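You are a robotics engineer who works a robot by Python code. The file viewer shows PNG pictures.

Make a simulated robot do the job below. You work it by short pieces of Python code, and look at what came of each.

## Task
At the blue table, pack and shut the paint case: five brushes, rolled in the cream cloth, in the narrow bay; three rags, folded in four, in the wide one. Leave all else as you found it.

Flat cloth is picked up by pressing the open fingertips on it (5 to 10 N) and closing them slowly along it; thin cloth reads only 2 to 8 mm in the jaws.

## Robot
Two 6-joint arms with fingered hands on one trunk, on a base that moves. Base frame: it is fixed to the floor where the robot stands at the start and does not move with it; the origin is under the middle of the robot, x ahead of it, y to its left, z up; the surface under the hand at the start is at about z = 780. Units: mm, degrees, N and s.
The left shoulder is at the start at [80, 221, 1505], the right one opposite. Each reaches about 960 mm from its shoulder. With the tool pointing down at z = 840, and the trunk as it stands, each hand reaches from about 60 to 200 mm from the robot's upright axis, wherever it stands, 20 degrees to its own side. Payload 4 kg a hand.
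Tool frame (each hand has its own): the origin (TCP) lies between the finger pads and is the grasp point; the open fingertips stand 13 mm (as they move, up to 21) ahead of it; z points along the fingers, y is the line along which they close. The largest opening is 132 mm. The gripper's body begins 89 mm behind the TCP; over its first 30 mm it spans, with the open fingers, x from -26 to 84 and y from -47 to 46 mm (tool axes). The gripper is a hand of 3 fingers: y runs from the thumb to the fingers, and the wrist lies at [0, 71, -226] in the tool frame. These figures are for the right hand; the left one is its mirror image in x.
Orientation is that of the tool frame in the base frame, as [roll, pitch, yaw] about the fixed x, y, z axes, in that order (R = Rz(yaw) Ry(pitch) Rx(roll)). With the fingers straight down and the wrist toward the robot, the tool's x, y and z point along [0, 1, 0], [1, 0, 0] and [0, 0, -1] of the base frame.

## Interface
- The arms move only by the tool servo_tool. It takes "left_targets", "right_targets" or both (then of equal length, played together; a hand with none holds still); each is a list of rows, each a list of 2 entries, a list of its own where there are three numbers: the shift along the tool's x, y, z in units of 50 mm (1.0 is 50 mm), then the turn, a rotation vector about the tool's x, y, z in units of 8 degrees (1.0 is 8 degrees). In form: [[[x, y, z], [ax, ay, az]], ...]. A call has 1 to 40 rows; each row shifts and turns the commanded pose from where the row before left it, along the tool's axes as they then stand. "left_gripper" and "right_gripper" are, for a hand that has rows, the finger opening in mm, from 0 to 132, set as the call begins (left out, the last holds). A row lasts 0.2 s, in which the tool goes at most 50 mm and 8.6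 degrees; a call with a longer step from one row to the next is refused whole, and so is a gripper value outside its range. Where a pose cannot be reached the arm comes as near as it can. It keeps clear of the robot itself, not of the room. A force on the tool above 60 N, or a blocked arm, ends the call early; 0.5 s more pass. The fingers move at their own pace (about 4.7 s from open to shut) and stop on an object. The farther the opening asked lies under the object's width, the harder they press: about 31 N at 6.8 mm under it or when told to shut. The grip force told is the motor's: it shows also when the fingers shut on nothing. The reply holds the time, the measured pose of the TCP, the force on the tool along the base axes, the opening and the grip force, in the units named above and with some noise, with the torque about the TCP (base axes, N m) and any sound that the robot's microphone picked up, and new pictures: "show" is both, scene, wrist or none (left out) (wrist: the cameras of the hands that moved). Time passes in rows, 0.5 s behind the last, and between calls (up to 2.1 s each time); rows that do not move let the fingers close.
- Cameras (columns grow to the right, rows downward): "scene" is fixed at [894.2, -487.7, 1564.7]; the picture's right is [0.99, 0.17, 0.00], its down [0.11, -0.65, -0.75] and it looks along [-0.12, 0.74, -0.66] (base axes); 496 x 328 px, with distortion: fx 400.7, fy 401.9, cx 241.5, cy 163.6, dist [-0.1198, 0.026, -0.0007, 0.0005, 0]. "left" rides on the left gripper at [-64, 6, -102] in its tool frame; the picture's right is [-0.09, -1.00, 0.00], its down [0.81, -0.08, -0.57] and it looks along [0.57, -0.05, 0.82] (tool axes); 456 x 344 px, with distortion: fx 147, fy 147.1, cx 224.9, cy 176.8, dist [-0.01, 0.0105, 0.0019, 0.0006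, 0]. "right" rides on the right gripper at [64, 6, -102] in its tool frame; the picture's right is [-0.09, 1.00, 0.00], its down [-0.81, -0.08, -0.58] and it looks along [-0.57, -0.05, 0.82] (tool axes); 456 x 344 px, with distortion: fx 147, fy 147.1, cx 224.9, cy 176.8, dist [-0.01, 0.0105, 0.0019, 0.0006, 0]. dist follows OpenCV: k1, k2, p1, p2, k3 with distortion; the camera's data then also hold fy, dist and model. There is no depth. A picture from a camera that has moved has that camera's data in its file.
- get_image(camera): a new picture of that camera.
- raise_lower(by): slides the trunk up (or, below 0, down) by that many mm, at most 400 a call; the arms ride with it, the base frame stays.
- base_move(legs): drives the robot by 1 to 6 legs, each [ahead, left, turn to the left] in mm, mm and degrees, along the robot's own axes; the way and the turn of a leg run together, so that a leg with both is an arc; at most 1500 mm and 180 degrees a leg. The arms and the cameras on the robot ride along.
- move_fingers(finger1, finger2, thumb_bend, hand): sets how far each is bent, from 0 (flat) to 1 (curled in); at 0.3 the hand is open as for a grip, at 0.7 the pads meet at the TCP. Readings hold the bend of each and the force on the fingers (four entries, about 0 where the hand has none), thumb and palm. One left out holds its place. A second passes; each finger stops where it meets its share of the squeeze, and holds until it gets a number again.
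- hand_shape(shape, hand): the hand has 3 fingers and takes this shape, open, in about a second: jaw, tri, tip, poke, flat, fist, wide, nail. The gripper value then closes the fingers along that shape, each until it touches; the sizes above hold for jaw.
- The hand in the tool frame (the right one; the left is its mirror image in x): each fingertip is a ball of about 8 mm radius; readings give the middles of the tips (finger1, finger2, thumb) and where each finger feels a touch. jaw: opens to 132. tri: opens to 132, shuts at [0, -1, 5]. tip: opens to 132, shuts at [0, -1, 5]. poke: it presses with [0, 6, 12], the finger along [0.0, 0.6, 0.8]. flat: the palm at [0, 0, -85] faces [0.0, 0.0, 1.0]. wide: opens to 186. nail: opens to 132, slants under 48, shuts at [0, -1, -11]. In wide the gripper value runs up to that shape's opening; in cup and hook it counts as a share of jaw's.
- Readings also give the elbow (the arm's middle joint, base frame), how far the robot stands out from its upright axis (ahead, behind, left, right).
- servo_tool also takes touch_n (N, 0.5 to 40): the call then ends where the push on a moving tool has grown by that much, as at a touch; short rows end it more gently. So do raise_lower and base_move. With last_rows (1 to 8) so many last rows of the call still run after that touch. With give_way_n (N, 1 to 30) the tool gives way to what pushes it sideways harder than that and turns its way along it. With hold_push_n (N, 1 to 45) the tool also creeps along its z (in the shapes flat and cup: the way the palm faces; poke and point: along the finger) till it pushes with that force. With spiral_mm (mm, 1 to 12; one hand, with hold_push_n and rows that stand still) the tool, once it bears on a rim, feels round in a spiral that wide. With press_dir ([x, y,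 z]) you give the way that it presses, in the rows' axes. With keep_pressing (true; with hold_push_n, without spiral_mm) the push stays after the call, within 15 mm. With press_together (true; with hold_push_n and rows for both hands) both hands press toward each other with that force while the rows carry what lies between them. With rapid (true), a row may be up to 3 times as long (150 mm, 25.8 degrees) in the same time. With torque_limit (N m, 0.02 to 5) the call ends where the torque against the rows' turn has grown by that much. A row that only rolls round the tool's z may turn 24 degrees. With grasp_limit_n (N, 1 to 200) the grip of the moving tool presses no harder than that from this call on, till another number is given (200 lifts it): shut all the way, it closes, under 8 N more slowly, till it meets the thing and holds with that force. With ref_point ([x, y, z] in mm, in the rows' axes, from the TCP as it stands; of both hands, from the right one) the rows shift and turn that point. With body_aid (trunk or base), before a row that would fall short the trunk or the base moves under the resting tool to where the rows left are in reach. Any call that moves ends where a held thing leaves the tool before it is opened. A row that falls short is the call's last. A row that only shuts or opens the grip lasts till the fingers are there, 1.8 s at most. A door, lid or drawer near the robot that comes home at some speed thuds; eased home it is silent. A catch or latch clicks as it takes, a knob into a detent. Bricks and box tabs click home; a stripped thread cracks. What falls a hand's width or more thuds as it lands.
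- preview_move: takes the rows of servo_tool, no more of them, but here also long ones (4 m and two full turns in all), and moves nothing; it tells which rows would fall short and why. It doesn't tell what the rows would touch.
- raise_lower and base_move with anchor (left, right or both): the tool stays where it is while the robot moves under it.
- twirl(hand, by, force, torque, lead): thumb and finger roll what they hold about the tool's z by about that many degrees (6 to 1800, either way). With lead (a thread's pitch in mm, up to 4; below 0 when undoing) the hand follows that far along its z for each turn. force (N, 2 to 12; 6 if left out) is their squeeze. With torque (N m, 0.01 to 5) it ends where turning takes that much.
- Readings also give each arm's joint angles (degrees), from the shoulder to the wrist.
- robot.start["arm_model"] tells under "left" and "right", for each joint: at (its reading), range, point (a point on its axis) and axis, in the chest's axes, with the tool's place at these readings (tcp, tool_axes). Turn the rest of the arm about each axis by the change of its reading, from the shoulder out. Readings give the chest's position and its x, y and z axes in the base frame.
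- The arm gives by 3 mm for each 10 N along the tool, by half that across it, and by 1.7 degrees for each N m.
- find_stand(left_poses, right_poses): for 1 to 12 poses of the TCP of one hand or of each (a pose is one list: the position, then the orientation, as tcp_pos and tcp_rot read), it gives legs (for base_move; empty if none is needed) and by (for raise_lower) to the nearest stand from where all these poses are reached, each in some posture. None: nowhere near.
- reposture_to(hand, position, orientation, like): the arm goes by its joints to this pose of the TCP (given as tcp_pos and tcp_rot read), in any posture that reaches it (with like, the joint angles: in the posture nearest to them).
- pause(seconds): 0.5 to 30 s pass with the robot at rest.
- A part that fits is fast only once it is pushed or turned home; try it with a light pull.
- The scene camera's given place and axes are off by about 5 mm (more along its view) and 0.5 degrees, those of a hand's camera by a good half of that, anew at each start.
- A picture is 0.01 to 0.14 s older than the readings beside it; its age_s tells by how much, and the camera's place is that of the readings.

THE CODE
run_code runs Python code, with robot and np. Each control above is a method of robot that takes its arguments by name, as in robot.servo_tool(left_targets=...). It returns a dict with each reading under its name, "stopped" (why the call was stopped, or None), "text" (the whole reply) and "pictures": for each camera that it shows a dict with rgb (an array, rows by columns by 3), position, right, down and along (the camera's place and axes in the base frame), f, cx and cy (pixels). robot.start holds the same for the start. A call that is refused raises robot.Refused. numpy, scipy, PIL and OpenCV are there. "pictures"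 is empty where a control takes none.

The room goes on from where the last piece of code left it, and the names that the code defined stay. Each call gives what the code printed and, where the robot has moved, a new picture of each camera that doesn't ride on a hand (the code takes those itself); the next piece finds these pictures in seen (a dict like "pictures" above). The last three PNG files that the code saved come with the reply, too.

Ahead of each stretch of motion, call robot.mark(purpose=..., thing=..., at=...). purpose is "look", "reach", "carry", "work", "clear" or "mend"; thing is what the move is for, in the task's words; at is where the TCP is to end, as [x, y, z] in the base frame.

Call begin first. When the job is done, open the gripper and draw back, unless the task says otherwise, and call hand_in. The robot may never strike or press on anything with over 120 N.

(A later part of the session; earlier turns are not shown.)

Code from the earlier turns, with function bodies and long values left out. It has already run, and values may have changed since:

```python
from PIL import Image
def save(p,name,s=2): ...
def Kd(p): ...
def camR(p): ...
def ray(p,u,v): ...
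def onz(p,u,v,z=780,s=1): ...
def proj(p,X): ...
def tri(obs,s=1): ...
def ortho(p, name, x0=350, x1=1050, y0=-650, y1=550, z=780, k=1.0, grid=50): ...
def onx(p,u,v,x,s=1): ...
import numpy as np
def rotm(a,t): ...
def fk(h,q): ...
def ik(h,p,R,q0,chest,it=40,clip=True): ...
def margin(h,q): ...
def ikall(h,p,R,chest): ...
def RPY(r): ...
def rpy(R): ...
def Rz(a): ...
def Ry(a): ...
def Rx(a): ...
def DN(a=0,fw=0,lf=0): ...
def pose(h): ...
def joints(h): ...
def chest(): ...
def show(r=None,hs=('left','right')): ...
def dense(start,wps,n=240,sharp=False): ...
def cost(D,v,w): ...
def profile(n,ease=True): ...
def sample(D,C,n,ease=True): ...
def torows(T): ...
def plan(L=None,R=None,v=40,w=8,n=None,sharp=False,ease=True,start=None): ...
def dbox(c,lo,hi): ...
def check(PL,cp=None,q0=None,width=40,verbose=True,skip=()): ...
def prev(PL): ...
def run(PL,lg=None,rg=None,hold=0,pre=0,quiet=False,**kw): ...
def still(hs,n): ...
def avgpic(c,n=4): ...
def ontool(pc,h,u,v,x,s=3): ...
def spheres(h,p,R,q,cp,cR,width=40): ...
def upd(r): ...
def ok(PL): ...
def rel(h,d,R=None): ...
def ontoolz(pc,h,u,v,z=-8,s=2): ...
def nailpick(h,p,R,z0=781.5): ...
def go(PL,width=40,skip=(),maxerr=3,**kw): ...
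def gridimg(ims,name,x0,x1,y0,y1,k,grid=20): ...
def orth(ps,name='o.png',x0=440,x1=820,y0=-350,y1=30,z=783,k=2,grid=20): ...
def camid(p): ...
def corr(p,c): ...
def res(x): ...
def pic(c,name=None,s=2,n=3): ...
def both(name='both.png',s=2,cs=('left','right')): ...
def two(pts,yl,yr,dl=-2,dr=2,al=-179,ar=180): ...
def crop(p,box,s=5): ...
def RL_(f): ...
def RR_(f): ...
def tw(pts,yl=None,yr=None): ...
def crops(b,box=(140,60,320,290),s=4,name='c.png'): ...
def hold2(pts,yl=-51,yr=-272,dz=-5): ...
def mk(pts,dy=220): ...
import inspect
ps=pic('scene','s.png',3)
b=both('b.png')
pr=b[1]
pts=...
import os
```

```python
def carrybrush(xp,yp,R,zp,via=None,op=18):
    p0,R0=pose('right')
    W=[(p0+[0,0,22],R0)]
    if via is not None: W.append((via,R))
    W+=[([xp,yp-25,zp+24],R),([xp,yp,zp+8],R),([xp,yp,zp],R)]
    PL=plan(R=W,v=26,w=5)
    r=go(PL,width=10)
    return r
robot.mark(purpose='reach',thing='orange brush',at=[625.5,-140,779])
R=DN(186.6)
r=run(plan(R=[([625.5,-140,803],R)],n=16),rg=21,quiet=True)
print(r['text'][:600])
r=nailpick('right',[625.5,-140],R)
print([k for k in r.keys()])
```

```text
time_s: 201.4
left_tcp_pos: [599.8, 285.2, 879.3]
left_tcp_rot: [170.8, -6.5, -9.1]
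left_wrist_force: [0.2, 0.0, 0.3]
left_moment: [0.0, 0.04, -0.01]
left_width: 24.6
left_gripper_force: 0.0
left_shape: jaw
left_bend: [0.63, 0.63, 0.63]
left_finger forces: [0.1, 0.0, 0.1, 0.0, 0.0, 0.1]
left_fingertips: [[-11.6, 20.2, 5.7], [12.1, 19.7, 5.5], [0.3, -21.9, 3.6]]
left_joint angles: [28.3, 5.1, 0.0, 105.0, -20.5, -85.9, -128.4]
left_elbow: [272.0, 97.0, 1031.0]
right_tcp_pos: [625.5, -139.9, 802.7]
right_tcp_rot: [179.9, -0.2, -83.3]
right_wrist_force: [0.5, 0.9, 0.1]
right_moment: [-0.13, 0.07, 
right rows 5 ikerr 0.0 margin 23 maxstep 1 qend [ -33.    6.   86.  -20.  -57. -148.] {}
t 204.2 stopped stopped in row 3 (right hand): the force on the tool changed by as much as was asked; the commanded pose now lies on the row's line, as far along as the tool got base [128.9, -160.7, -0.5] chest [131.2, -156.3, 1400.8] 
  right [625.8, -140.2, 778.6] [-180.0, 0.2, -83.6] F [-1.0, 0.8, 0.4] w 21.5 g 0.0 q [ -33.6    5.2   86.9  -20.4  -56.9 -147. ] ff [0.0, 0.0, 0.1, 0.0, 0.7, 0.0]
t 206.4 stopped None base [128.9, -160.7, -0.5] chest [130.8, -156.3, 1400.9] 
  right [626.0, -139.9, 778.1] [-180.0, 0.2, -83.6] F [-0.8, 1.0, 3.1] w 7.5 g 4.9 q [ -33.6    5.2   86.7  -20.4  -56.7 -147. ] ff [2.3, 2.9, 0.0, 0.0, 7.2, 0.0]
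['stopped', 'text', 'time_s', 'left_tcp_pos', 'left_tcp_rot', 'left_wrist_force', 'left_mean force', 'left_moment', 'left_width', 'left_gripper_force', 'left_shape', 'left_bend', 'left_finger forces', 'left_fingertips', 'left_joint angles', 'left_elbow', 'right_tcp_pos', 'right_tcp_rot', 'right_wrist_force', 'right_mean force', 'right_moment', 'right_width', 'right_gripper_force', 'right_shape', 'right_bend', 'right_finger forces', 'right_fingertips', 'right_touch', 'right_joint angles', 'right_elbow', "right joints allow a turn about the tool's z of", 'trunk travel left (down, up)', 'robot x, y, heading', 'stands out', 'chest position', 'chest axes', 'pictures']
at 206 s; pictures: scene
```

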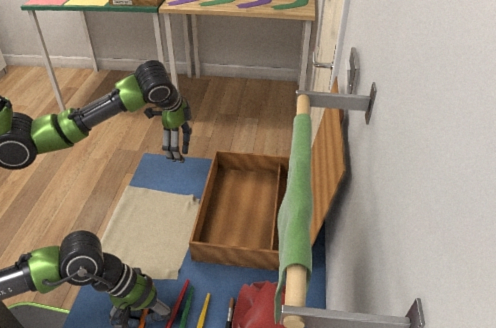

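```python
robot.mark(purpose='carry',thing='orange brush',at=[599,100,782.5])
r=carrybrush(599,100,DN(181),782.5)
if r['right_width']>4:
    r=run(still(['right'],1),rg=19)
pr=pic('right','r.png',2)
```

```text
right rows 13 ikerr 0.1 margin 24 maxstep 8 qend [ -56.   36.   41.  -38.  -58. -110.] {}
  arms gap (25, 12, 'forearm', 'wrist')
t 209.4 stopped None base [128.9, -160.7, -0.5] chest [131.5, -155.1, 1400.9] 
  right [598.2, 100.1, 780.1] [179.9, -0.1, -88.7] F [0.5, 0.6, -0.7] w 7.2 g 5.2 q [ -56.4   34.8   43.4  -38.   -58.8 -110.4] ff [1.9, 2.3, 0.1, 0.0, 4.2, 0.1]
t 210.5 stopped None base [128.9, -160.7, -0.5] chest [131.4, -155.1, 1400.9] 
  right [598.3, 99.9, 780.1] [179.9, 0.0, -88.8] F [0.3, 0.6, -0.7] w 18.0 g 0.0 q [ -56.4   34.7   43.5  -38.   -58.8 -110.4] ff [0.1, 0.0, 0.0, 0.0, 0.0, 0.0]
at 211 s; pictures: scene, r.png
```

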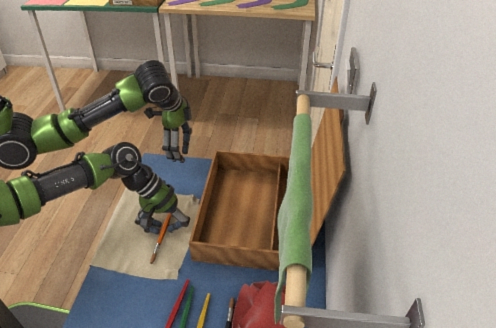

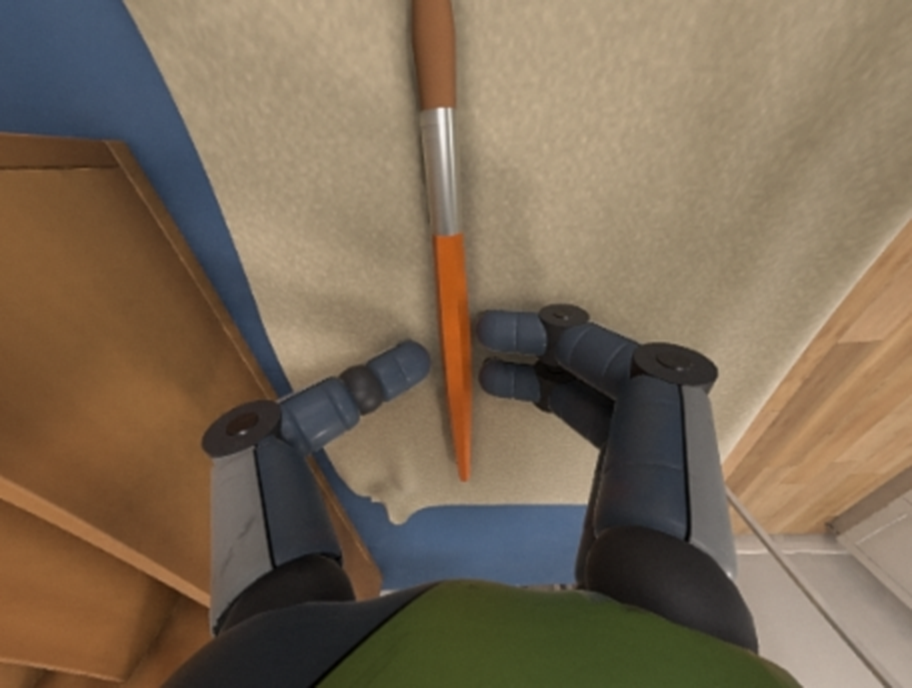

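```python
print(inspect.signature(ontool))
print(r['right_fingertips'])
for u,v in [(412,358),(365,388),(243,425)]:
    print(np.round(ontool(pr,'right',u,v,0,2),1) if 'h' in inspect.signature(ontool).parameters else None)
```

```text
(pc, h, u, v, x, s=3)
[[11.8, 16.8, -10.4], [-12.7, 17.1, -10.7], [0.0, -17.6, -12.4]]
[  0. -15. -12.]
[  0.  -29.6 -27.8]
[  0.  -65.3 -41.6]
at 211 s; pictures: none, as the robot has not moved
```

```python
def fetch(name,p,a,xp,yp,zp=787.5,lean=14,op=None,via=None):
    R=DN(a)
    robot.mark(purpose='reach',thing=name,at=[p[0],p[1],779])
    p0,R0=pose('right')
    W=[(p0+[0,0,22],R0),([p0[0]+15,p0[1]-90,822],R),([p[0]-6,p[1]+15,815],R),([p[0],p[1],798],R)]
    kw={} if op is None else {'rg':op}
    go(plan(R=W,v=32,w=6),width=20,quiet=True,**kw)
    r=nailpick('right',p,R)
    if not (4<r['right_width']<12): print('no grip'); return r
    robot.mark(purpose='carry',thing=name,at=[xp,yp,zp])
    Rp=DN(181,lean)
    r=carrybrush(xp,yp,Rp,zp,via=via if via is not None else [xp+25,p[1]+45,818])
    if r['right_width']>4: r=run(still(['right'],1),rg=18)
    return r
r=fetch('red brush',[681.5,-130],173.4,589,87)
pr=pic('right','r.png',2)
```

```text
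right rows 11 ikerr 0.2 margin 37 maxstep 8 qend [ -32.   15.   77.  -27.  -62. -135.] {}
  arms gap (19, 2, 'forearm', 'wrist')
right rows 3 ikerr 0.1 margin 38 maxstep 1 qend [ -32.   16.   73.  -28.  -59. -133.] {}
t 215.8 stopped stopped in row 4 (right hand): the force on the tool changed by as much as was asked; the commanded pose now lies on the row's line, as far along as the tool got base [128.9, -160.7, -0.5] chest [131.5, -156.0, 1400.8] 
  right [682.1, -129.9, 778.6] [-180.0, 0.1, -96.4] F [0.1, 0.9, 0.8] w 19.1 g 0.0 q [ -32.5   15.1   74.   -28.   -58.9 -132.9] ff [0.0, 0.0, 0.1, 0.0, 1.4, 0.0]
t 218.2 stopped None base [128.9, -160.7, -0.5] chest [131.2, -156.3, 1400.9] 
  right [681.9, -129.8, 778.0] [-180.0, 0.1, -96.4] F [-0.2, 0.2, 3.2] w 6.7 g 4.9 q [ -32.5   15.1   73.8  -28.   -58.8 -132.9] ff [2.6, 3.0, 0.1, 0.0, 6.1, 0.0]
right rows 14 ikerr 0.2 margin 37 maxstep 7 qend [ -61.   26.   54.  -54.  -60. -101.] {}
  arms gap (20, 12, 'forearm', 'wrist')
t 221.3 stopped stopped in row 14 (right hand): the held thing left the tool; the commanded pose is now the measured one base [128.9, -160.7, -0.5] chest [131.3, -154.9, 1400.9] 
  right [588.7, 86.2, 794.6] [-166.1, -0.4, -89.0] F [0.1, 0.4, -0.7] w 0.0 g 4.6 q [ -61.1   25.    57.9  -52.8  -61.9 -102.8] ff [0.0, 0.0, 0.0, 0.0, 0.0, 0.0]
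at 221 s; pictures: scene, r.png
```

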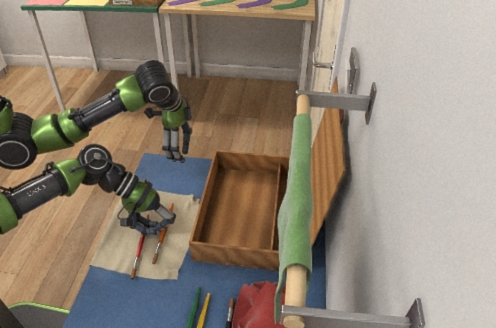

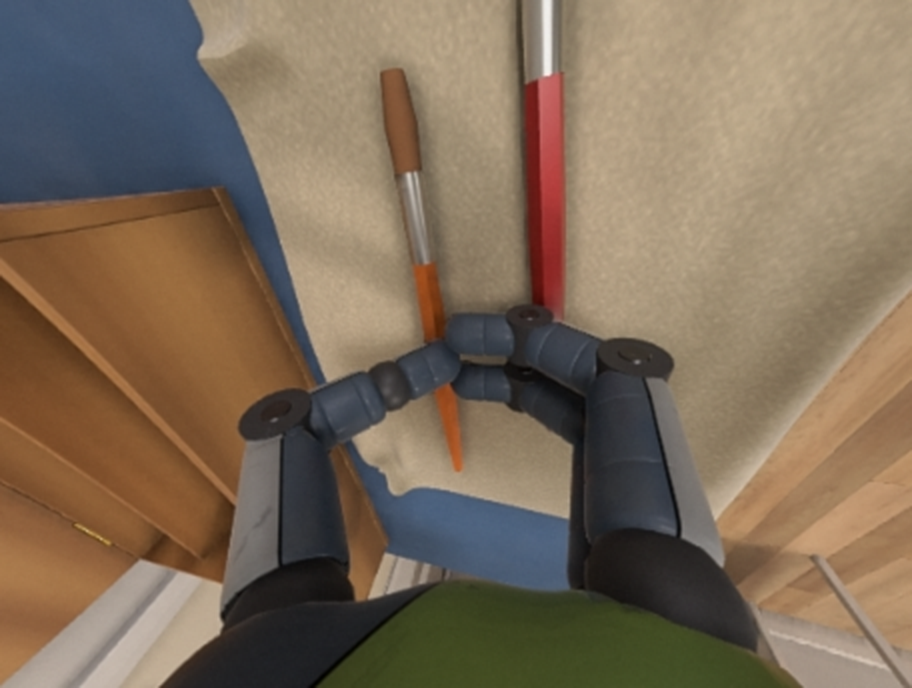

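```python
ps=pic('scene','s.png',3); pl=pic('left')
orth([pr,ps,pl],name='o.png',x0=460,x1=720,y0=-110,y1=250,z=786,k=2)
```

```text
at 222 s; pictures: s.png
```

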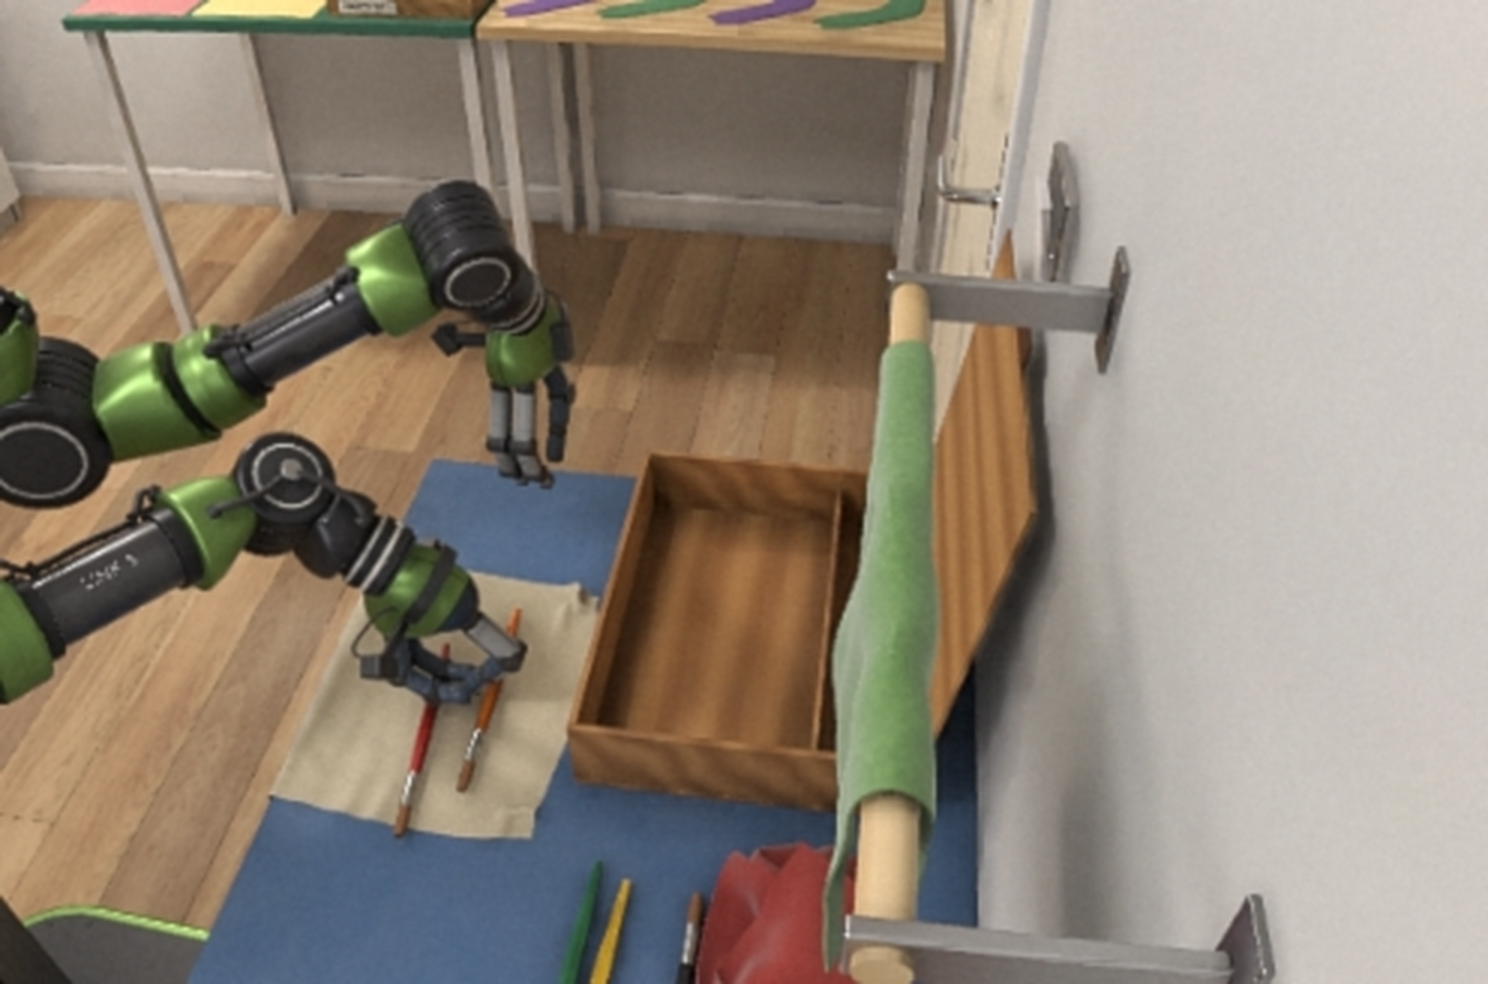

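View /workdir/runs/start0/o.png

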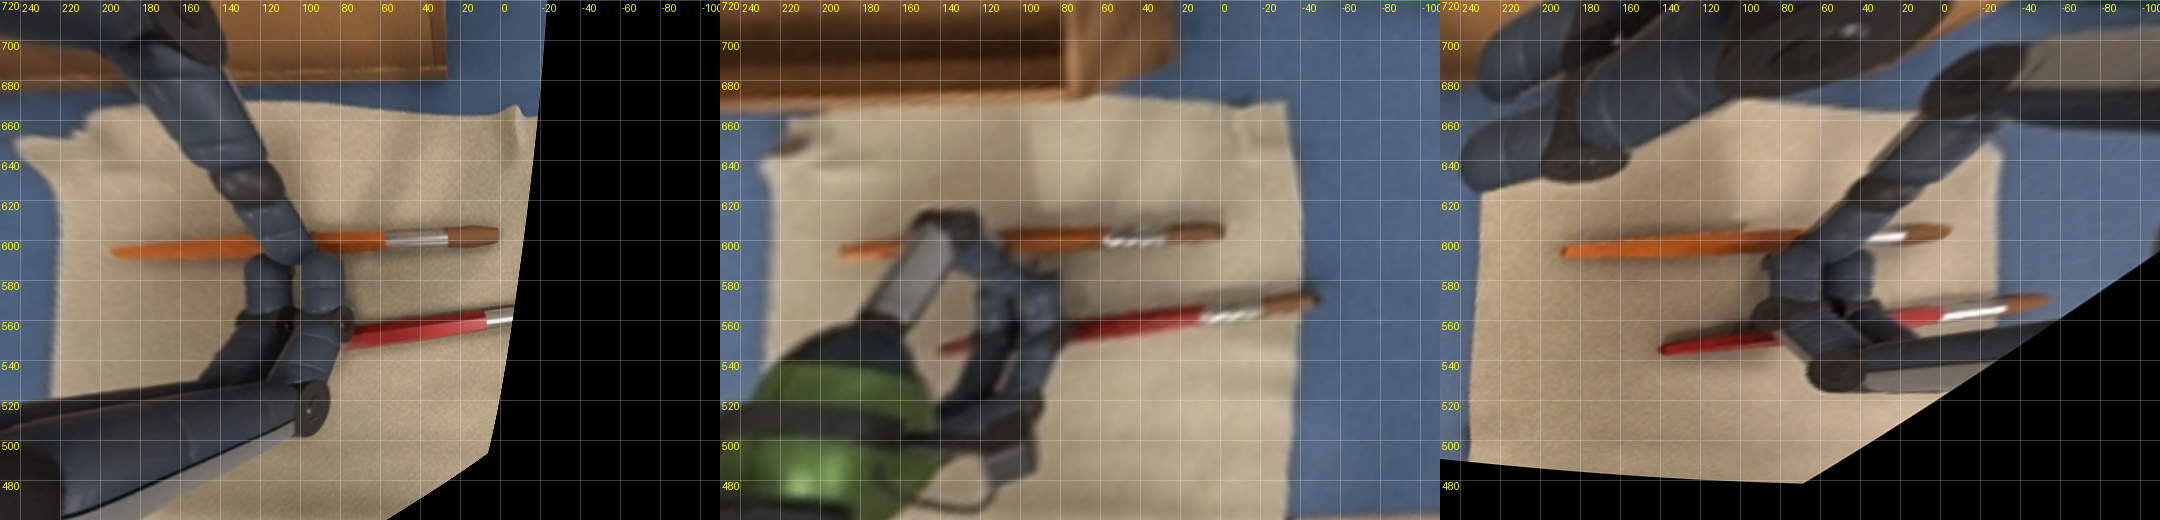

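```python
robot.mark(purpose='mend',thing='red brush',at=[558,38,781])
R=DN(187)
r=go(plan(R=[([572,62,803],DN(184,6)),([558,39,799],R),([558,38,790],R)],v=12,w=4),width=20,rg=20,quiet=True)
r=run(plan(R=[([558,38,776],R)],v=3,ease=False),touch_n=3)
p0,_=pose('right')
print(p0)
r=run(plan(R=[(p0+[0,0,1.6],R)],n=1),hold=2,rg=0,grasp_limit_n=5)
pr=pic('right','r.png',2)
```

```text
right rows 7 ikerr 0.1 margin 47 maxstep 5 qend [ -55.   18.   71.  -32.  -64. -124.] {}
  arms gap (20, 1, 'forearm', 'wrist')
t 225.4 stopped stopped in row 5 (right hand): the force on the tool changed by as much as was asked; the commanded pose now lies on the row's line, as far along as the tool got base [128.9, -160.7, -0.5] chest [131.1, -155.5, 1400.8] 
  right [558.5, 37.8, 779.1] [179.7, 0.0, -83.0] F [0.0, -0.3, 0.5] w 20.3 g 0.0 q [ -55.6   18.1   69.8  -32.5  -63.1 -122.9] ff [0.0, 0.0, 0.0, 0.1, 0.1, 0.0]
[558.5  37.8 779.1]
t 226.6 stopped None base [128.9, -160.7, -0.5] chest [131.1, -155.6, 1400.9] 
  right [558.5, 37.4, 780.6] [-179.8, 0.0, -83.0] F [-0.5, 0.6, 0.1] w 6.1 g 4.8 q [ -55.7   17.9   70.3  -32.9  -63.2 -122.8] ff [1.7, 1.7, 0.0, 0.1, 3.2, 0.1]
at 227 s; pictures: scene, r.png
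```

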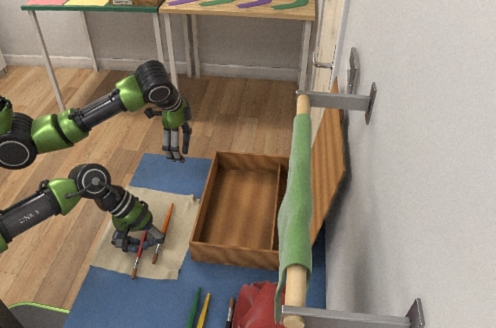

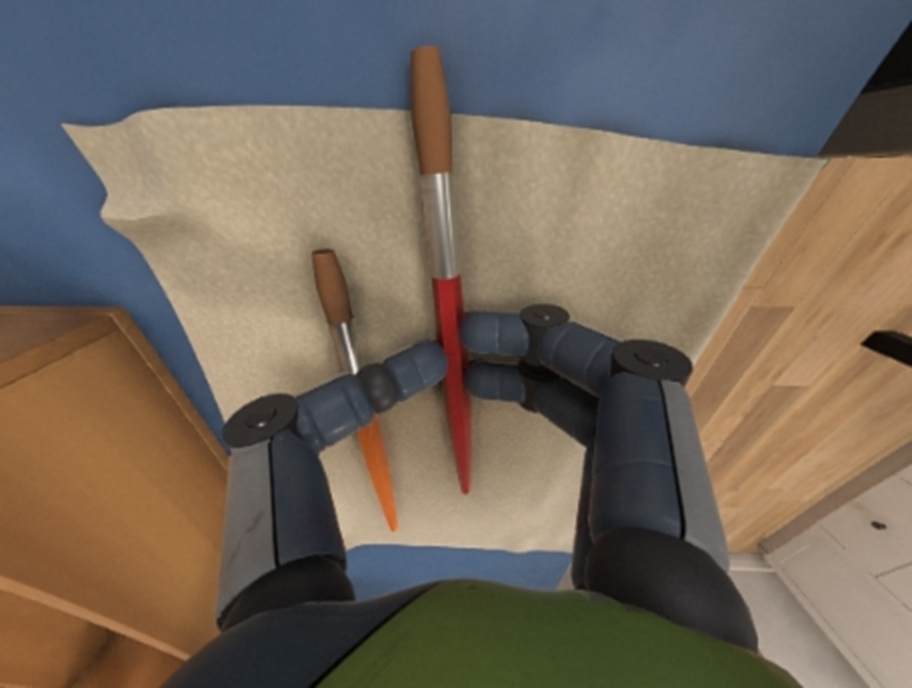

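```python
robot.mark(purpose='mend',thing='red brush',at=[571,88,782])
r=go(plan(R=[([560,44,786],DN(186)),([569,80,786],DN(182)),([571,88,782],DN(181.5))],v=12,w=3),width=10)
r=run(still(['right'],1),rg=17)
pr=pic('right','r.png',2)
```

```text
right rows 6 ikerr 0.3 margin 49 maxstep 4 qend [ -58.   29.   53.  -37.  -63. -112.] {}
  arms gap (26, 6, 'forearm', 'wrist')
t 228.3 stopped None base [128.9, -160.7, -0.5] chest [130.6, -156.1, 1401.0] 
  right [571.3, 88.7, 785.4] [-179.9, -0.1, -88.5] F [0.5, -2.8, 7.7] w 0.9 g 5.3 q [ -58.1   28.7   54.5  -36.9  -63.6 -112.5] ff [3.4, 4.7, 0.1, 0.0, 3.6, 0.0]
t 230.4 stopped None base [128.9, -160.7, -0.5] chest [131.3, -155.3, 1400.8] 
  right [571.5, 90.1, 786.3] [179.9, -0.2, -88.5] F [0.4, 0.1, -0.7] w 17.1 g 0.2 q [ -58.1   28.8   54.5  -36.8  -63.9 -112.6] ff [0.0, 0.0, 0.0, 0.0, 0.1, 0.0]
at 230 s; pictures: scene, r.png
```

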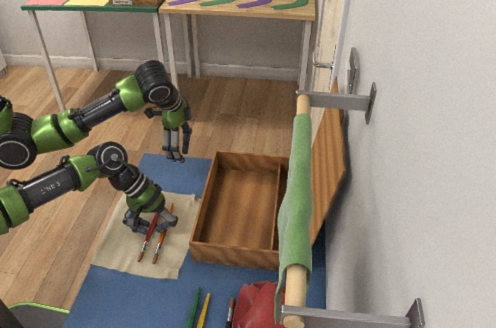

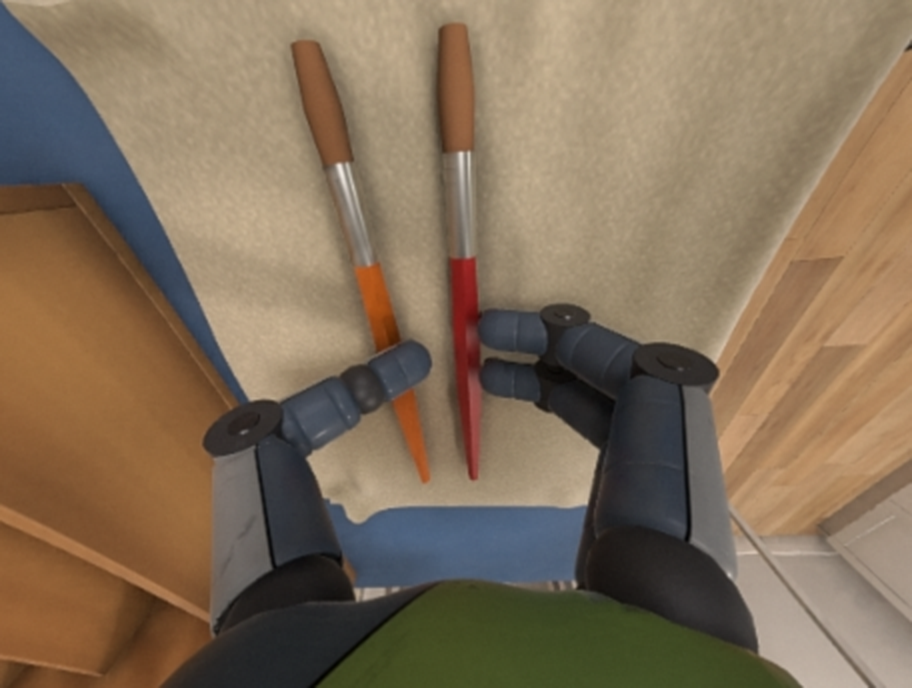

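```python
for k,v in {'red':[(453,24),(474,478)],'orange':[(305,41),(426,482)]}.items(): print(k,[np.round(onz(pr,u,w,786,2)[:2]) for u,w in v])
def carrybrush(xp,yp,R,zp,via=None,op=18):
    p0,R0=pose('right')
    W=[(p0+[0,0,via[3] if len(via)>3 else 14],R0),(via[:3],R),([xp+1,yp-30,zp+10],R),([xp,yp,zp+3],R),([xp,yp,zp],R)]
    return go(plan(R=W,v=34,w=6),width=10)
r=fetch('green brush',[711.5,-134],180.4,555,99,via=[570,-80,802,14])
pr=pic('right','r.png',2)
```

```text
red [array([565.,   1.]), array([563., 191.])]
orange [array([602.,   1.]), array([593., 194.])]
right rows 12 ikerr 0.3 margin 27 maxstep 8 qend [ -29.   19.   72.  -22.  -56. -145.] {}
  arms gap (12, 2, 'forearm', 'wrist')
right rows 2 ikerr 0.1 margin 28 maxstep 1 qend [ -29.   19.   69.  -23.  -54. -143.] {}
t 235.5 stopped stopped in row 3 (right hand): the force on the tool changed by as much as was asked; the commanded pose now lies on the row's line, as far along as the tool got base [128.9, -160.7, -0.5] chest [131.7, -156.1, 1400.8] 
  right [712.4, -133.7, 778.7] [-179.5, 0.1, -89.8] F [0.3, 0.9, -0.5] w 16.8 g 0.1 q [ -29.6   18.2   69.5  -23.3  -53.3 -142.4] ff [0.0, 0.0, 0.0, 0.0, 0.6, 0.0]
t 237.2 stopped None base [128.9, -160.7, -0.5] chest [131.1, -156.1, 1400.9] 
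  right [711.8, -133.5, 777.6] [-180.0, 0.0, -89.7] F [0.3, 0.0, 3.7] w 7.8 g 5.4 q [ -29.6   18.6   68.9  -23.   -53.4 -142.6] ff [2.8, 3.3, 0.0, 0.0, 7.4, 0.0]
right rows 13 ikerr 0.2 margin 28 maxstep 7 qend [-65.  25.  56. -54. -64. -99.] {}
  arms gap (-3, 13, 'forearm', 'wrist')
t 238.5 stopped stopped in row 4 (right hand): the held thing left the tool; the commanded pose is now the measured one base [128.9, -160.7, -0.5] chest [131.6, -156.1, 1400.9] 
  right [655.7, -120.4, 798.3] [-173.5, 0.0, -89.4] F [0.1, 0.5, -1.1] w 0.0 g 5.2 q [ -36.3    8.    85.1  -30.5  -56.4 -135.8] ff [0.0, 0.0, 0.0, 0.1, 0.0, 0.1]
at 238 s; pictures: scene, r.png
```

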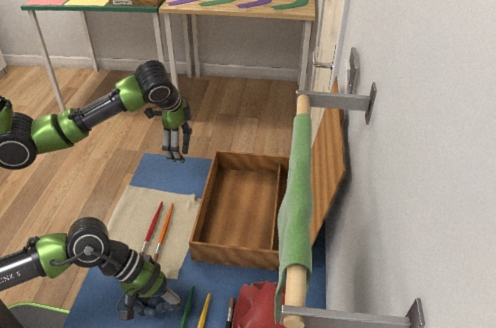

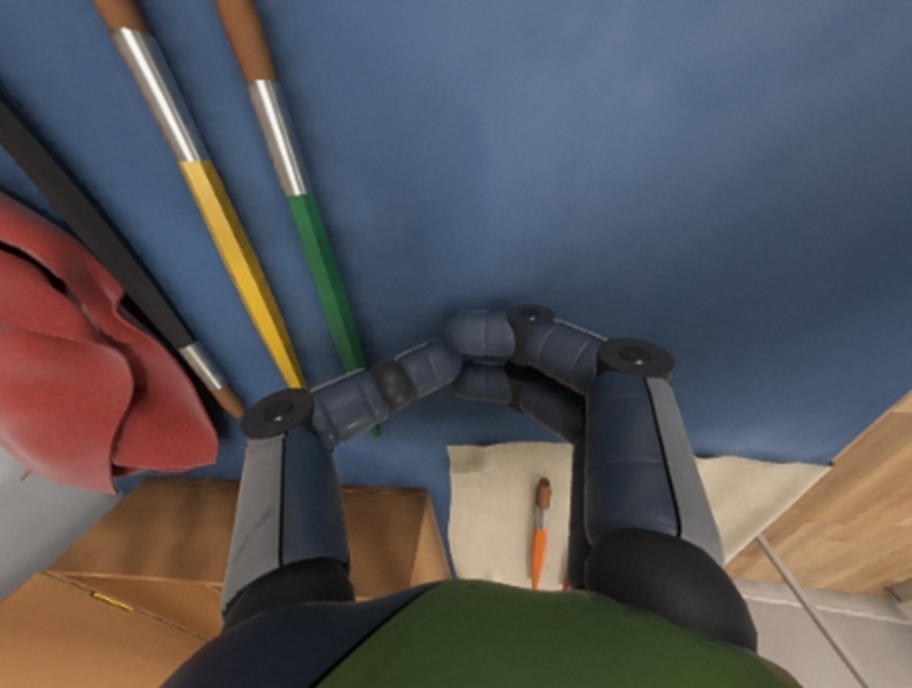

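```python
g=[onz(pr,u,w,785.5,2)[:2] for u,w in [(298,195),(377,435)]]; print(np.round(g))
print('yellow',[np.round(onz(pr,u,w,785.5,2)[:2]) for u,w in [(195,162),(292,375)]])
d=(g[1]-g[0]); d/=np.linalg.norm(d); a=180-np.degrees(np.arctan2(d[0],d[1])); pg=g[0]+d*42; print(pg,a)
R=DN(a)
robot.mark(purpose='mend',thing='green brush',at=[pg[0],pg[1],779])
go(plan(R=[([pg[0]-20,pg[1]+4,803],R),([pg[0],pg[1],799],R)],v=18,w=4),width=20,rg=21,quiet=True)
r=nailpick('right',pg,R)
def lift3(n=3):
    p0,R0=pose('right'); return [(p0+[0,0,8*(i+1)],R0) for i in range(n)]
def carrybrush(xp,yp,R,zp,via=None,op=18):
    L3=lift3(); 
    W=[(via[:3],R),([xp+1,yp-30,zp+14],R),([xp,yp,zp+4],R),([xp,yp,zp],R)]
    P2=plan(R=W,v=30,w=5,start={'right':L3[-1]})
    return P2,L3
P2,L3=carrybrush(555,99,DN(181,14),787.5,via=[575,-80,808])
print([np.round(p) for p,_ in P2['right']])
```

```text
[[ 710. -176.]
 [ 711.  -40.]]
yellow [array([ 745., -189.]), array([749., -89.])]
[ 710.2 -133.8] 179.77577883464843
right rows 5 ikerr 0.2 margin 28 maxstep 4 qend [ -29.   19.   72.  -22.  -57. -144.] {}
right rows 3 ikerr 0.1 margin 29 maxstep 1 qend [ -30.   19.   69.  -23.  -54. -142.] {}
t 242.6 stopped stopped in row 4 (right hand): the force on the tool changed by as much as was asked; the commanded pose now lies on the row's line, as far along as the tool got base [128.9, -160.7, -0.5] chest [131.6, -156.0, 1400.8] 
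  right [711.2, -133.9, 778.6] [179.9, -0.3, -90.4] F [-0.3, 0.7, 1.2] w 20.9 g 0.1 q [ -29.8   18.5   69.1  -23.6  -54.1 -141.8] ff [0.0, 0.0, 0.0, 0.0, 1.4, 0.0]
t 244.0 stopped None base [128.9, -160.7, -0.5] chest [131.5, -156.1, 1400.9] 
  right [710.5, -133.7, 778.3] [179.9, -0.2, -90.4] F [0.7, 0.9, 1.1] w 7.2 g 4.9 q [ -29.8   18.5   69.1  -23.6  -54.1 -141.8] ff [2.2, 2.5, 0.1, 0.0, 5.8, 0.0]
[array([ 710., -134.,  802.]), array([ 701., -133.,  803.]), array([ 680., -131.,  804.]), array([ 653., -125.,  805.]), array([ 627., -117.,  806.]), array([ 601., -105.,  807.]), array([580., -88., 808.]), array([570., -62., 808.]), array([565., -35., 807.]), array([562.,  -8., 806.]), array([559.,  20., 805.]), array([557.,  48., 803.]), array([556.,  75., 801.]), array([555.,  95., 796.]), array([555.,  99., 788.])]
at 244 s; pictures: scene
```

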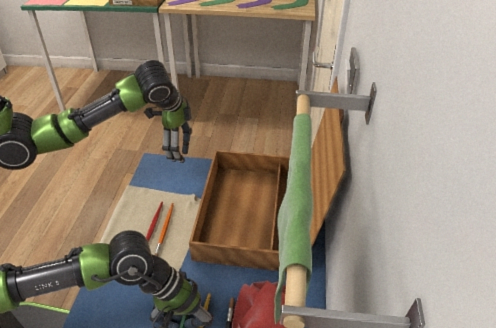

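```python
PR=[pose('right')]+L3+P2['right'][1:]
n=len(PR)-1
PLl=plan(L=[([605,335,925],DN(-100,5,-10))],n=n)
print(len(PR),len(PLl['left']))
PL={'right':PR,'left':PLl['left']}
robot.mark(purpose='carry',thing='green brush',at=[555,99,787.5])
r=go(PL,width=10)
if r['right_width']>4: r=run(still(['right'],1),rg=20)
pr=pic('right','r.png',2)
```

```text
18 18
right rows 17 ikerr 0.3 margin 28 maxstep 7 qend [-65.  25.  56. -54. -64. -99.] {}
left rows 17 ikerr 0.0 margin 25 maxstep 0 qend [  33.   12.  104.  -18.  -90. -135.] {}
  arms gap (2, 16, 'elbow', 'wrist')
t 248.0 stopped None base [128.9, -160.7, -0.5] chest [131.0, -155.4, 1400.9] 
  right [554.0, 98.8, 786.7] [-165.9, -0.2, -89.1] F [0.1, 0.3, 0.4] w 7.0 g 5.1 q [-65.2  24.5  57.3 -54.1 -64.4 -98.8] ff [2.3, 2.2, 0.1, 0.1, 5.3, 0.1]
  left [605.3, 334.9, 925.6] [170.9, -6.5, -9.1] F [0.2, 0.0, 0.0] w 24.6 g 0.1 q [  33.6   11.5  104.9  -18.2  -90.2 -135.1] ff [0.0, 0.1, 0.0, 0.1, 0.0, 0.0]
t 249.7 stopped None base [129.0, -160.7, -0.5] chest [131.1, -155.1, 1400.9] 
  right [554.2, 98.5, 786.4] [-165.9, -0.2, -89.1] F [0.3, 0.2, 0.5] w 20.0 g 0.1 q [-65.1  24.5  57.4 -54.  -64.4 -98.8] ff [0.0, 0.1, 0.1, 0.1, 0.6, 0.0]
at 250 s; pictures: scene, r.png
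```

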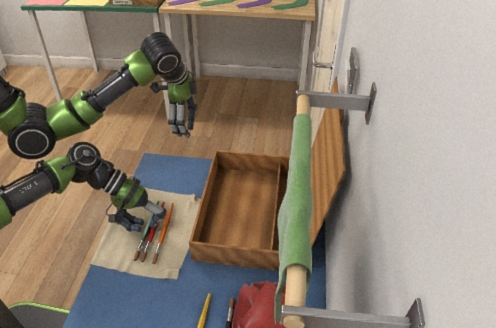

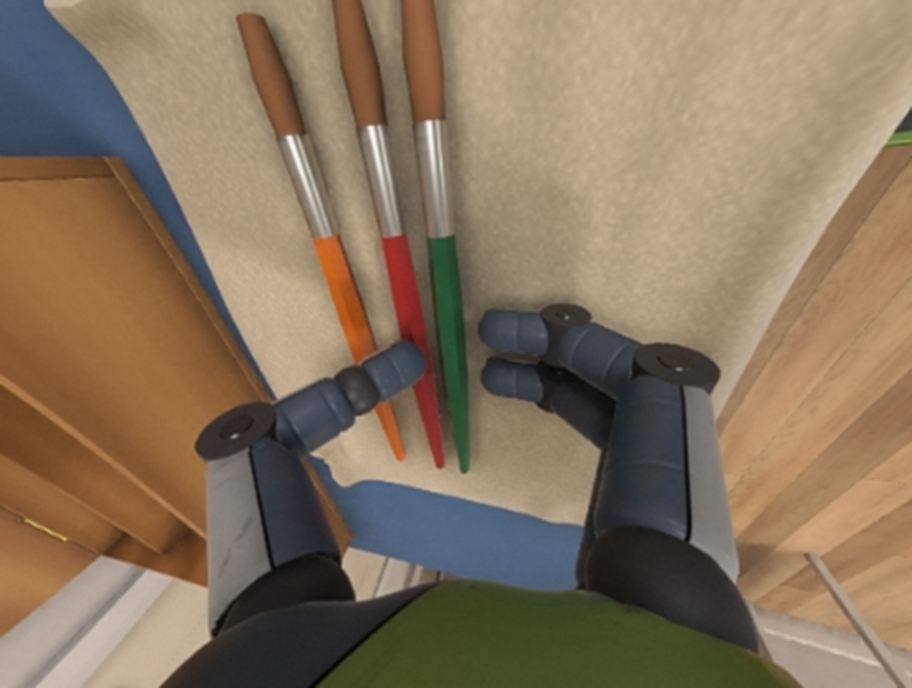

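```python
gx=[onz(pr,u,w,786,2)[:2] for u,w in [(441,237),(464,472)]]; print(np.round(gx,1))
def fetch(name,p,a,xp,yp,zp=787.5,lean=14,via=None,op=21,Rp=None):
    R=DN(a)
    robot.mark(purpose='reach',thing=name,at=[p[0],p[1],779])
    p0,R0=pose('right')
    W=[(p0+[0,0,22],R0),([p0[0]+35,p0[1]-110,822],DN(181,6)),([p[0]-25,p[1]+12,815],R),([p[0],p[1],799],R)]
    go(plan(R=W,v=34,w=6),width=20,quiet=True,rg=op)
    r=nailpick('right',p,R)
    if not (4<r['right_width']<12): print('no grip'); return r
    robot.mark(purpose='carry',thing=name,at=[xp,yp,zp])
    P2,L3=carrybrush(xp,yp,DN(181,lean) if Rp is None else Rp,zp,via=via)
    r=go({'right':[pose('right')]+L3+P2['right'][1:]},width=10)
    if r['right_width']>4 and not r['stopped']: r=run(still(['right'],1),rg=20)
    return r
xg=(gx[0][0]*0.7+gx[1][0]*0.3); print(xg)
r=fetch('yellow brush',[746.3,-147],177.7,xg-12+2.5,99,via=[580,-85,808])
pr=pic('right','r.png',2)
```

```text
[[554.6  57.9]
 [553.1 193.7]]
554.1783227937791
right rows 13 ikerr 0.3 margin 28 maxstep 7 qend [ -26.   23.   65.  -22.  -54. -144.] {}
  arms gap (1, 1, 'elbow', 'wrist')
right rows 3 ikerr 0.1 margin 29 maxstep 1 qend [ -27.   24.   61.  -23.  -51. -142.] {}
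t 255.4 stopped stopped in row 4 (right hand): the force on the tool changed by as much as was asked; the commanded pose now lies on the row's line, as far along as the tool got base [128.9, -160.7, -0.5] chest [132.0, -155.8, 1400.8] 
  right [747.0, -147.0, 778.8] [179.9, -0.4, -92.5] F [-0.4, 0.3, 0.5] w 20.0 g 0.0 q [ -26.8   23.5   61.8  -23.9  -51.6 -141.6] ff [0.0, 0.1, 0.0, 0.0, 1.0, 0.0]
t 257.5 stopped None base [129.0, -160.7, -0.5] chest [131.5, -155.9, 1400.9] 
  right [746.3, -146.6, 778.0] [180.0, -0.3, -92.5] F [0.4, 0.8, 3.1] w 7.5 g 5.4 q [ -26.9   23.5   61.6  -24.   -51.4 -141.4] ff [2.3, 3.6, 0.0, 0.0, 7.4, 0.1]
right rows 18 ikerr 0.3 margin 28 maxstep 7 qend [-66.  24.  58. -54. -65. -99.] {}
  arms gap (-5, 17, 'elbow', 'wrist')
t 261.8 stopped None base [128.9, -160.7, -0.5] chest [130.8, -155.5, 1400.9] 
  right [543.5, 98.5, 787.0] [-166.0, -0.3, -89.1] F [1.0, 0.4, 0.8] w 7.2 g 4.9 q [-66.2  23.6  58.8 -53.9 -65.5 -98.9] ff [2.1, 2.7, 0.1, 0.0, 6.5, 0.0]
t 263.2 stopped None base [129.0, -160.7, -0.5] chest [131.1, -155.1, 1400.8] 
  right [543.6, 98.2, 786.0] [-166.1, -0.3, -89.0] F [1.2, -0.2, -0.9] w 19.7 g 0.1 q [-66.1  23.6  58.7 -53.8 -65.5 -98.9] ff [0.0, 0.0, 0.0, 0.0, 0.1, 0.0]
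at 263 s; pictures: scene, r.png
```

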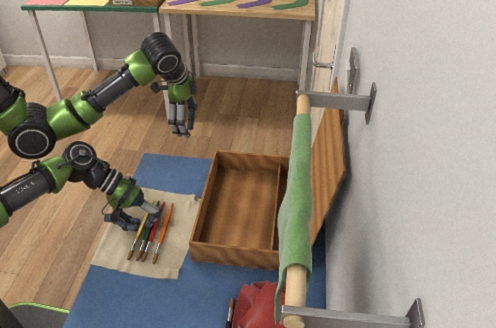

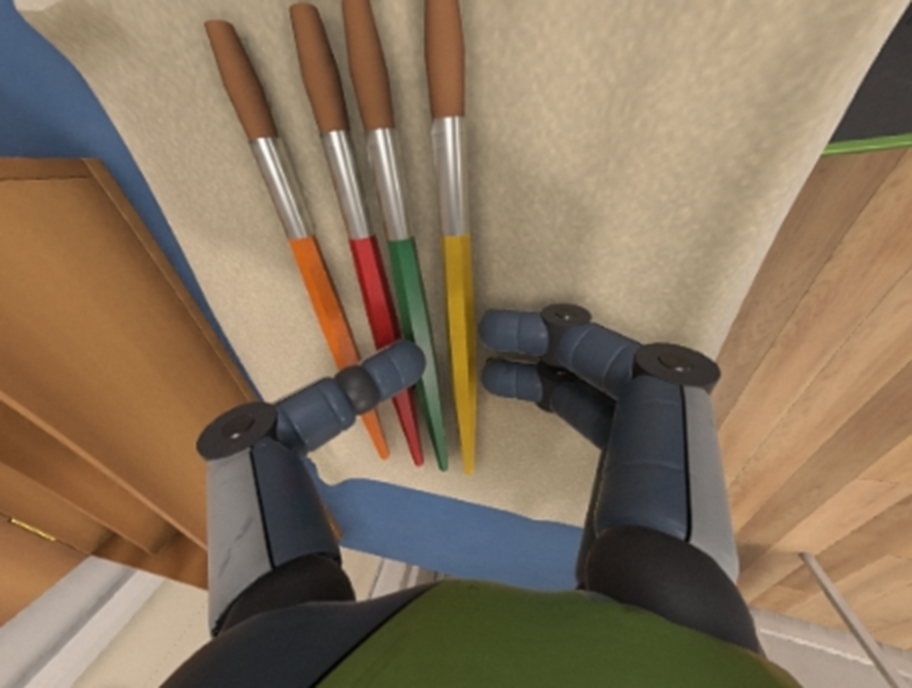

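```python
for k,v in {'red':[(363,238),(419,465)],'orange':[(302,238),(385,457)],'yellow':[(457,237),(469,473)]}.items(): print(k,[np.round(onz(pr,u,w,786,2)[:2],1) for u,w in v])
robot.mark(purpose='reach',thing='black brush',at=[792,-153,812])
p0,R0=pose('right'); R=DN(181.4)
r=go(plan(R=[(p0+[0,0,22],R0),([590,-20,825],DN(181,6)),([750,-140,830],R),([792,-153,812],R)],v=36,w=6),width=20,rg=21)
pr=pic('right','r.png',2)
```

```text
red [array([573.5,  57.6]), array([570.9, 193.6])]
orange [array([599.6,  57.2]), array([593.7, 191.7])]
yellow [array([538.4,  57.7]), array([539.1, 192.4])]
right rows 14 ikerr 0.0 margin 21 maxstep 7 qend [ -23.   30.   56.  -18.  -50. -151.] {}
  arms gap (-8, 1, 'elbow', 'wrist')
t 266.5 stopped None base [128.9, -160.7, -0.5] chest [132.3, -155.9, 1400.8] 
  right [792.4, -152.7, 811.2] [179.9, 0.3, -88.8] F [0.5, 0.0, -0.5] w 19.7 g 0.0 q [ -23.6   29.5   57.7  -18.   -50.7 -150.8] ff [0.1, 0.0, 0.0, 0.0, 0.0, 0.0]
at 267 s; pictures: scene, r.png
```

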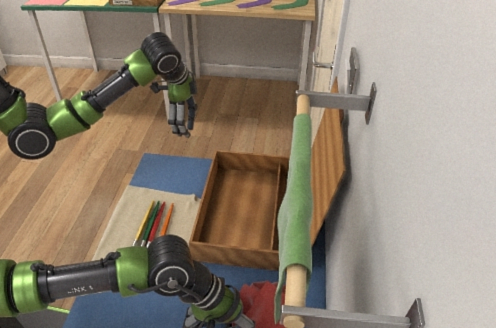

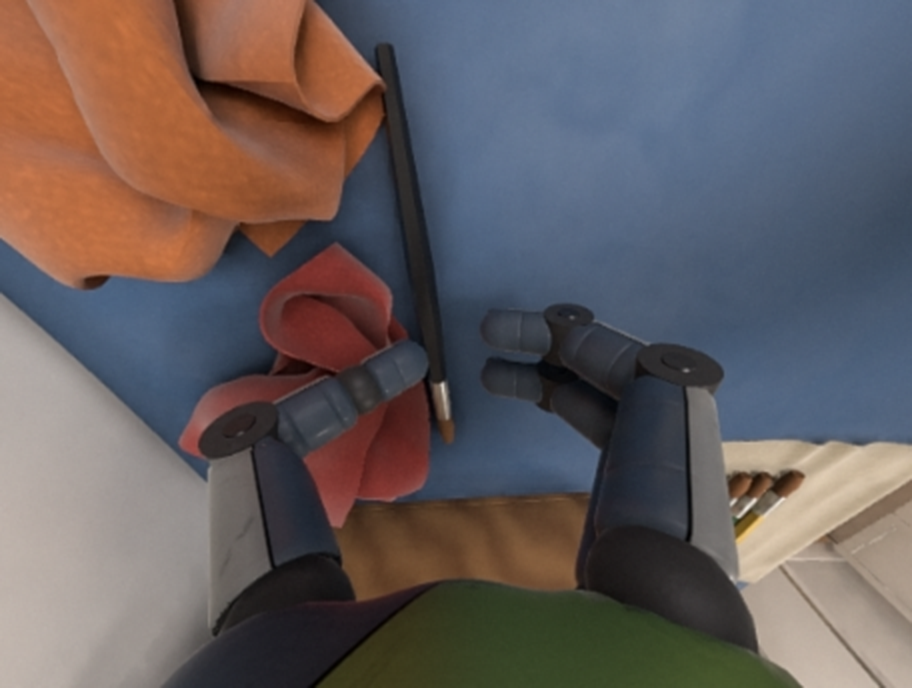

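```python
print([np.round(onz(pr,u,w,785.5,2)[:2],1) for u,w in [(383,43),(420,255),(439,381),(448,443)]])
for z in (782,792,802): print(z,[np.round(onz(pr,u,w,z,2)[:2]) for u,w in [(337,242),(392,290),(394,318),(408,335),(430,450)]])
crop(pr,(150,90,260,230),6)
```

```text
[array([ 807. , -245.5]), array([ 803.8, -180.4]), array([ 802. , -108.1]), array([800.8, -52.1])]
782 [array([ 840., -188.]), array([ 820., -164.]), array([ 821., -149.]), array([ 816., -138.]), array([815., -41.])]
792 [array([ 836., -190.]), array([ 817., -168.]), array([ 819., -154.]), array([ 814., -144.]), array([813., -54.])]
802 [array([ 832., -192.]), array([ 815., -172.]), array([ 816., -159.]), array([ 812., -150.]), array([811., -67.])]
at 267 s; pictures: none, as the robot has not moved
```

```python
R=DN(181.6)
robot.mark(purpose='reach',thing='black brush',at=[783,-151,779])
r=run(plan(R=[([795.5,-151,795],R),([795.5,-151,783.5],R),([790,-151,782],R),([778,-151,782],R)],v=6,sharp=True),touch_n=5)
pr=pic('right','r.png',2)
```

```text
t 269.1 stopped None base [128.9, -160.7, -0.5] chest [132.2, -156.0, 1400.9] 
  right [778.1, -150.4, 782.1] [-180.0, -0.2, -88.3] F [0.5, 1.3, -1.2] w 19.7 g 0.1 q [ -24.5   28.2   54.8  -20.1  -47.  -148.3] ff [0.0, 0.0, 0.1, 0.1, 0.1, 0.0]
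at 269 s; pictures: scene, r.png
```

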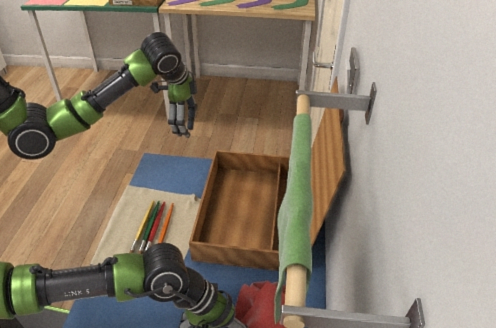

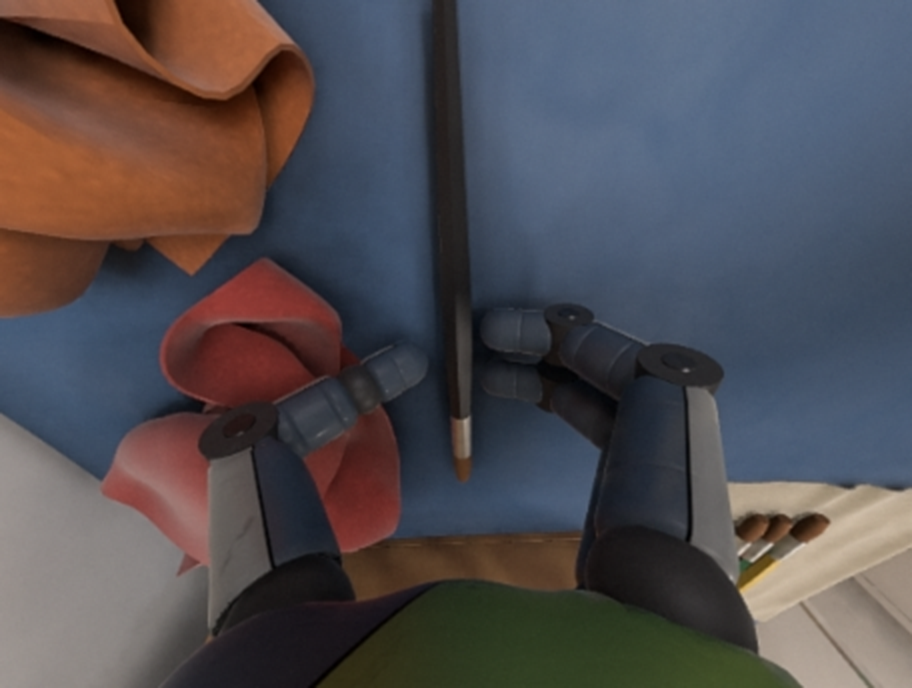

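```python
r=run(plan(R=[([777.5,-151,774],R)],v=2.5,ease=False),touch_n=3,quiet=True)
r=run(still(['right'],3),grasp_limit_n=5,hold_push_n=3,rg=0)
if 4<r['right_width']<12:
    robot.mark(purpose='carry',thing='black brush',at=[585,94.5,791])
    P2,L3=carrybrush(585.5,94.5,DN(181.5),792,via=[605,-90,812])
    r=go({'right':[pose('right')]+L3+P2['right'][1:]},width=10)
    if r['right_width']>4 and not r['stopped']: r=run(still(['right'],1),rg=20)
pr=pic('right','r.png',2)
```

```text
t 273.1 stopped None base [128.9, -160.7, -0.5] chest [131.6, -155.9, 1400.9] 
  right [778.2, -150.6, 778.2] [-179.9, -0.2, -88.3] F [0.2, 0.7, 2.7] w 6.7 g 4.5 q [ -24.5   28.4   53.8  -20.4  -46.  -147.9] ff [2.7, 3.5, 0.1, 0.0, 7.4, 0.0]
right rows 18 ikerr 0.3 margin 22 maxstep 7 qend [ -57.   32.   50.  -37.  -62. -113.] {}
t 277.1 stopped None base [128.9, -160.7, -0.5] chest [131.6, -155.1, 1400.9] 
  right [585.1, 94.5, 790.7] [-179.9, 0.2, -88.3] F [-0.2, 0.0, -0.7] w 6.1 g 4.9 q [ -57.1   30.6   52.3  -36.6  -62.5 -113.1] ff [2.1, 2.7, 0.0, 0.0, 4.7, 0.0]
t 278.3 stopped None base [128.9, -160.7, -0.5] chest [131.5, -155.0, 1400.9] 
  right [584.9, 94.5, 790.6] [-179.9, 0.2, -88.3] F [-0.2, -0.2, -0.5] w 18.8 g 0.1 q [ -57.1   30.6   52.4  -36.6  -62.5 -113.1] ff [0.0, 0.0, 0.0, 0.0, 0.0, 0.1]
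at 278 s; pictures: scene, r.png
```

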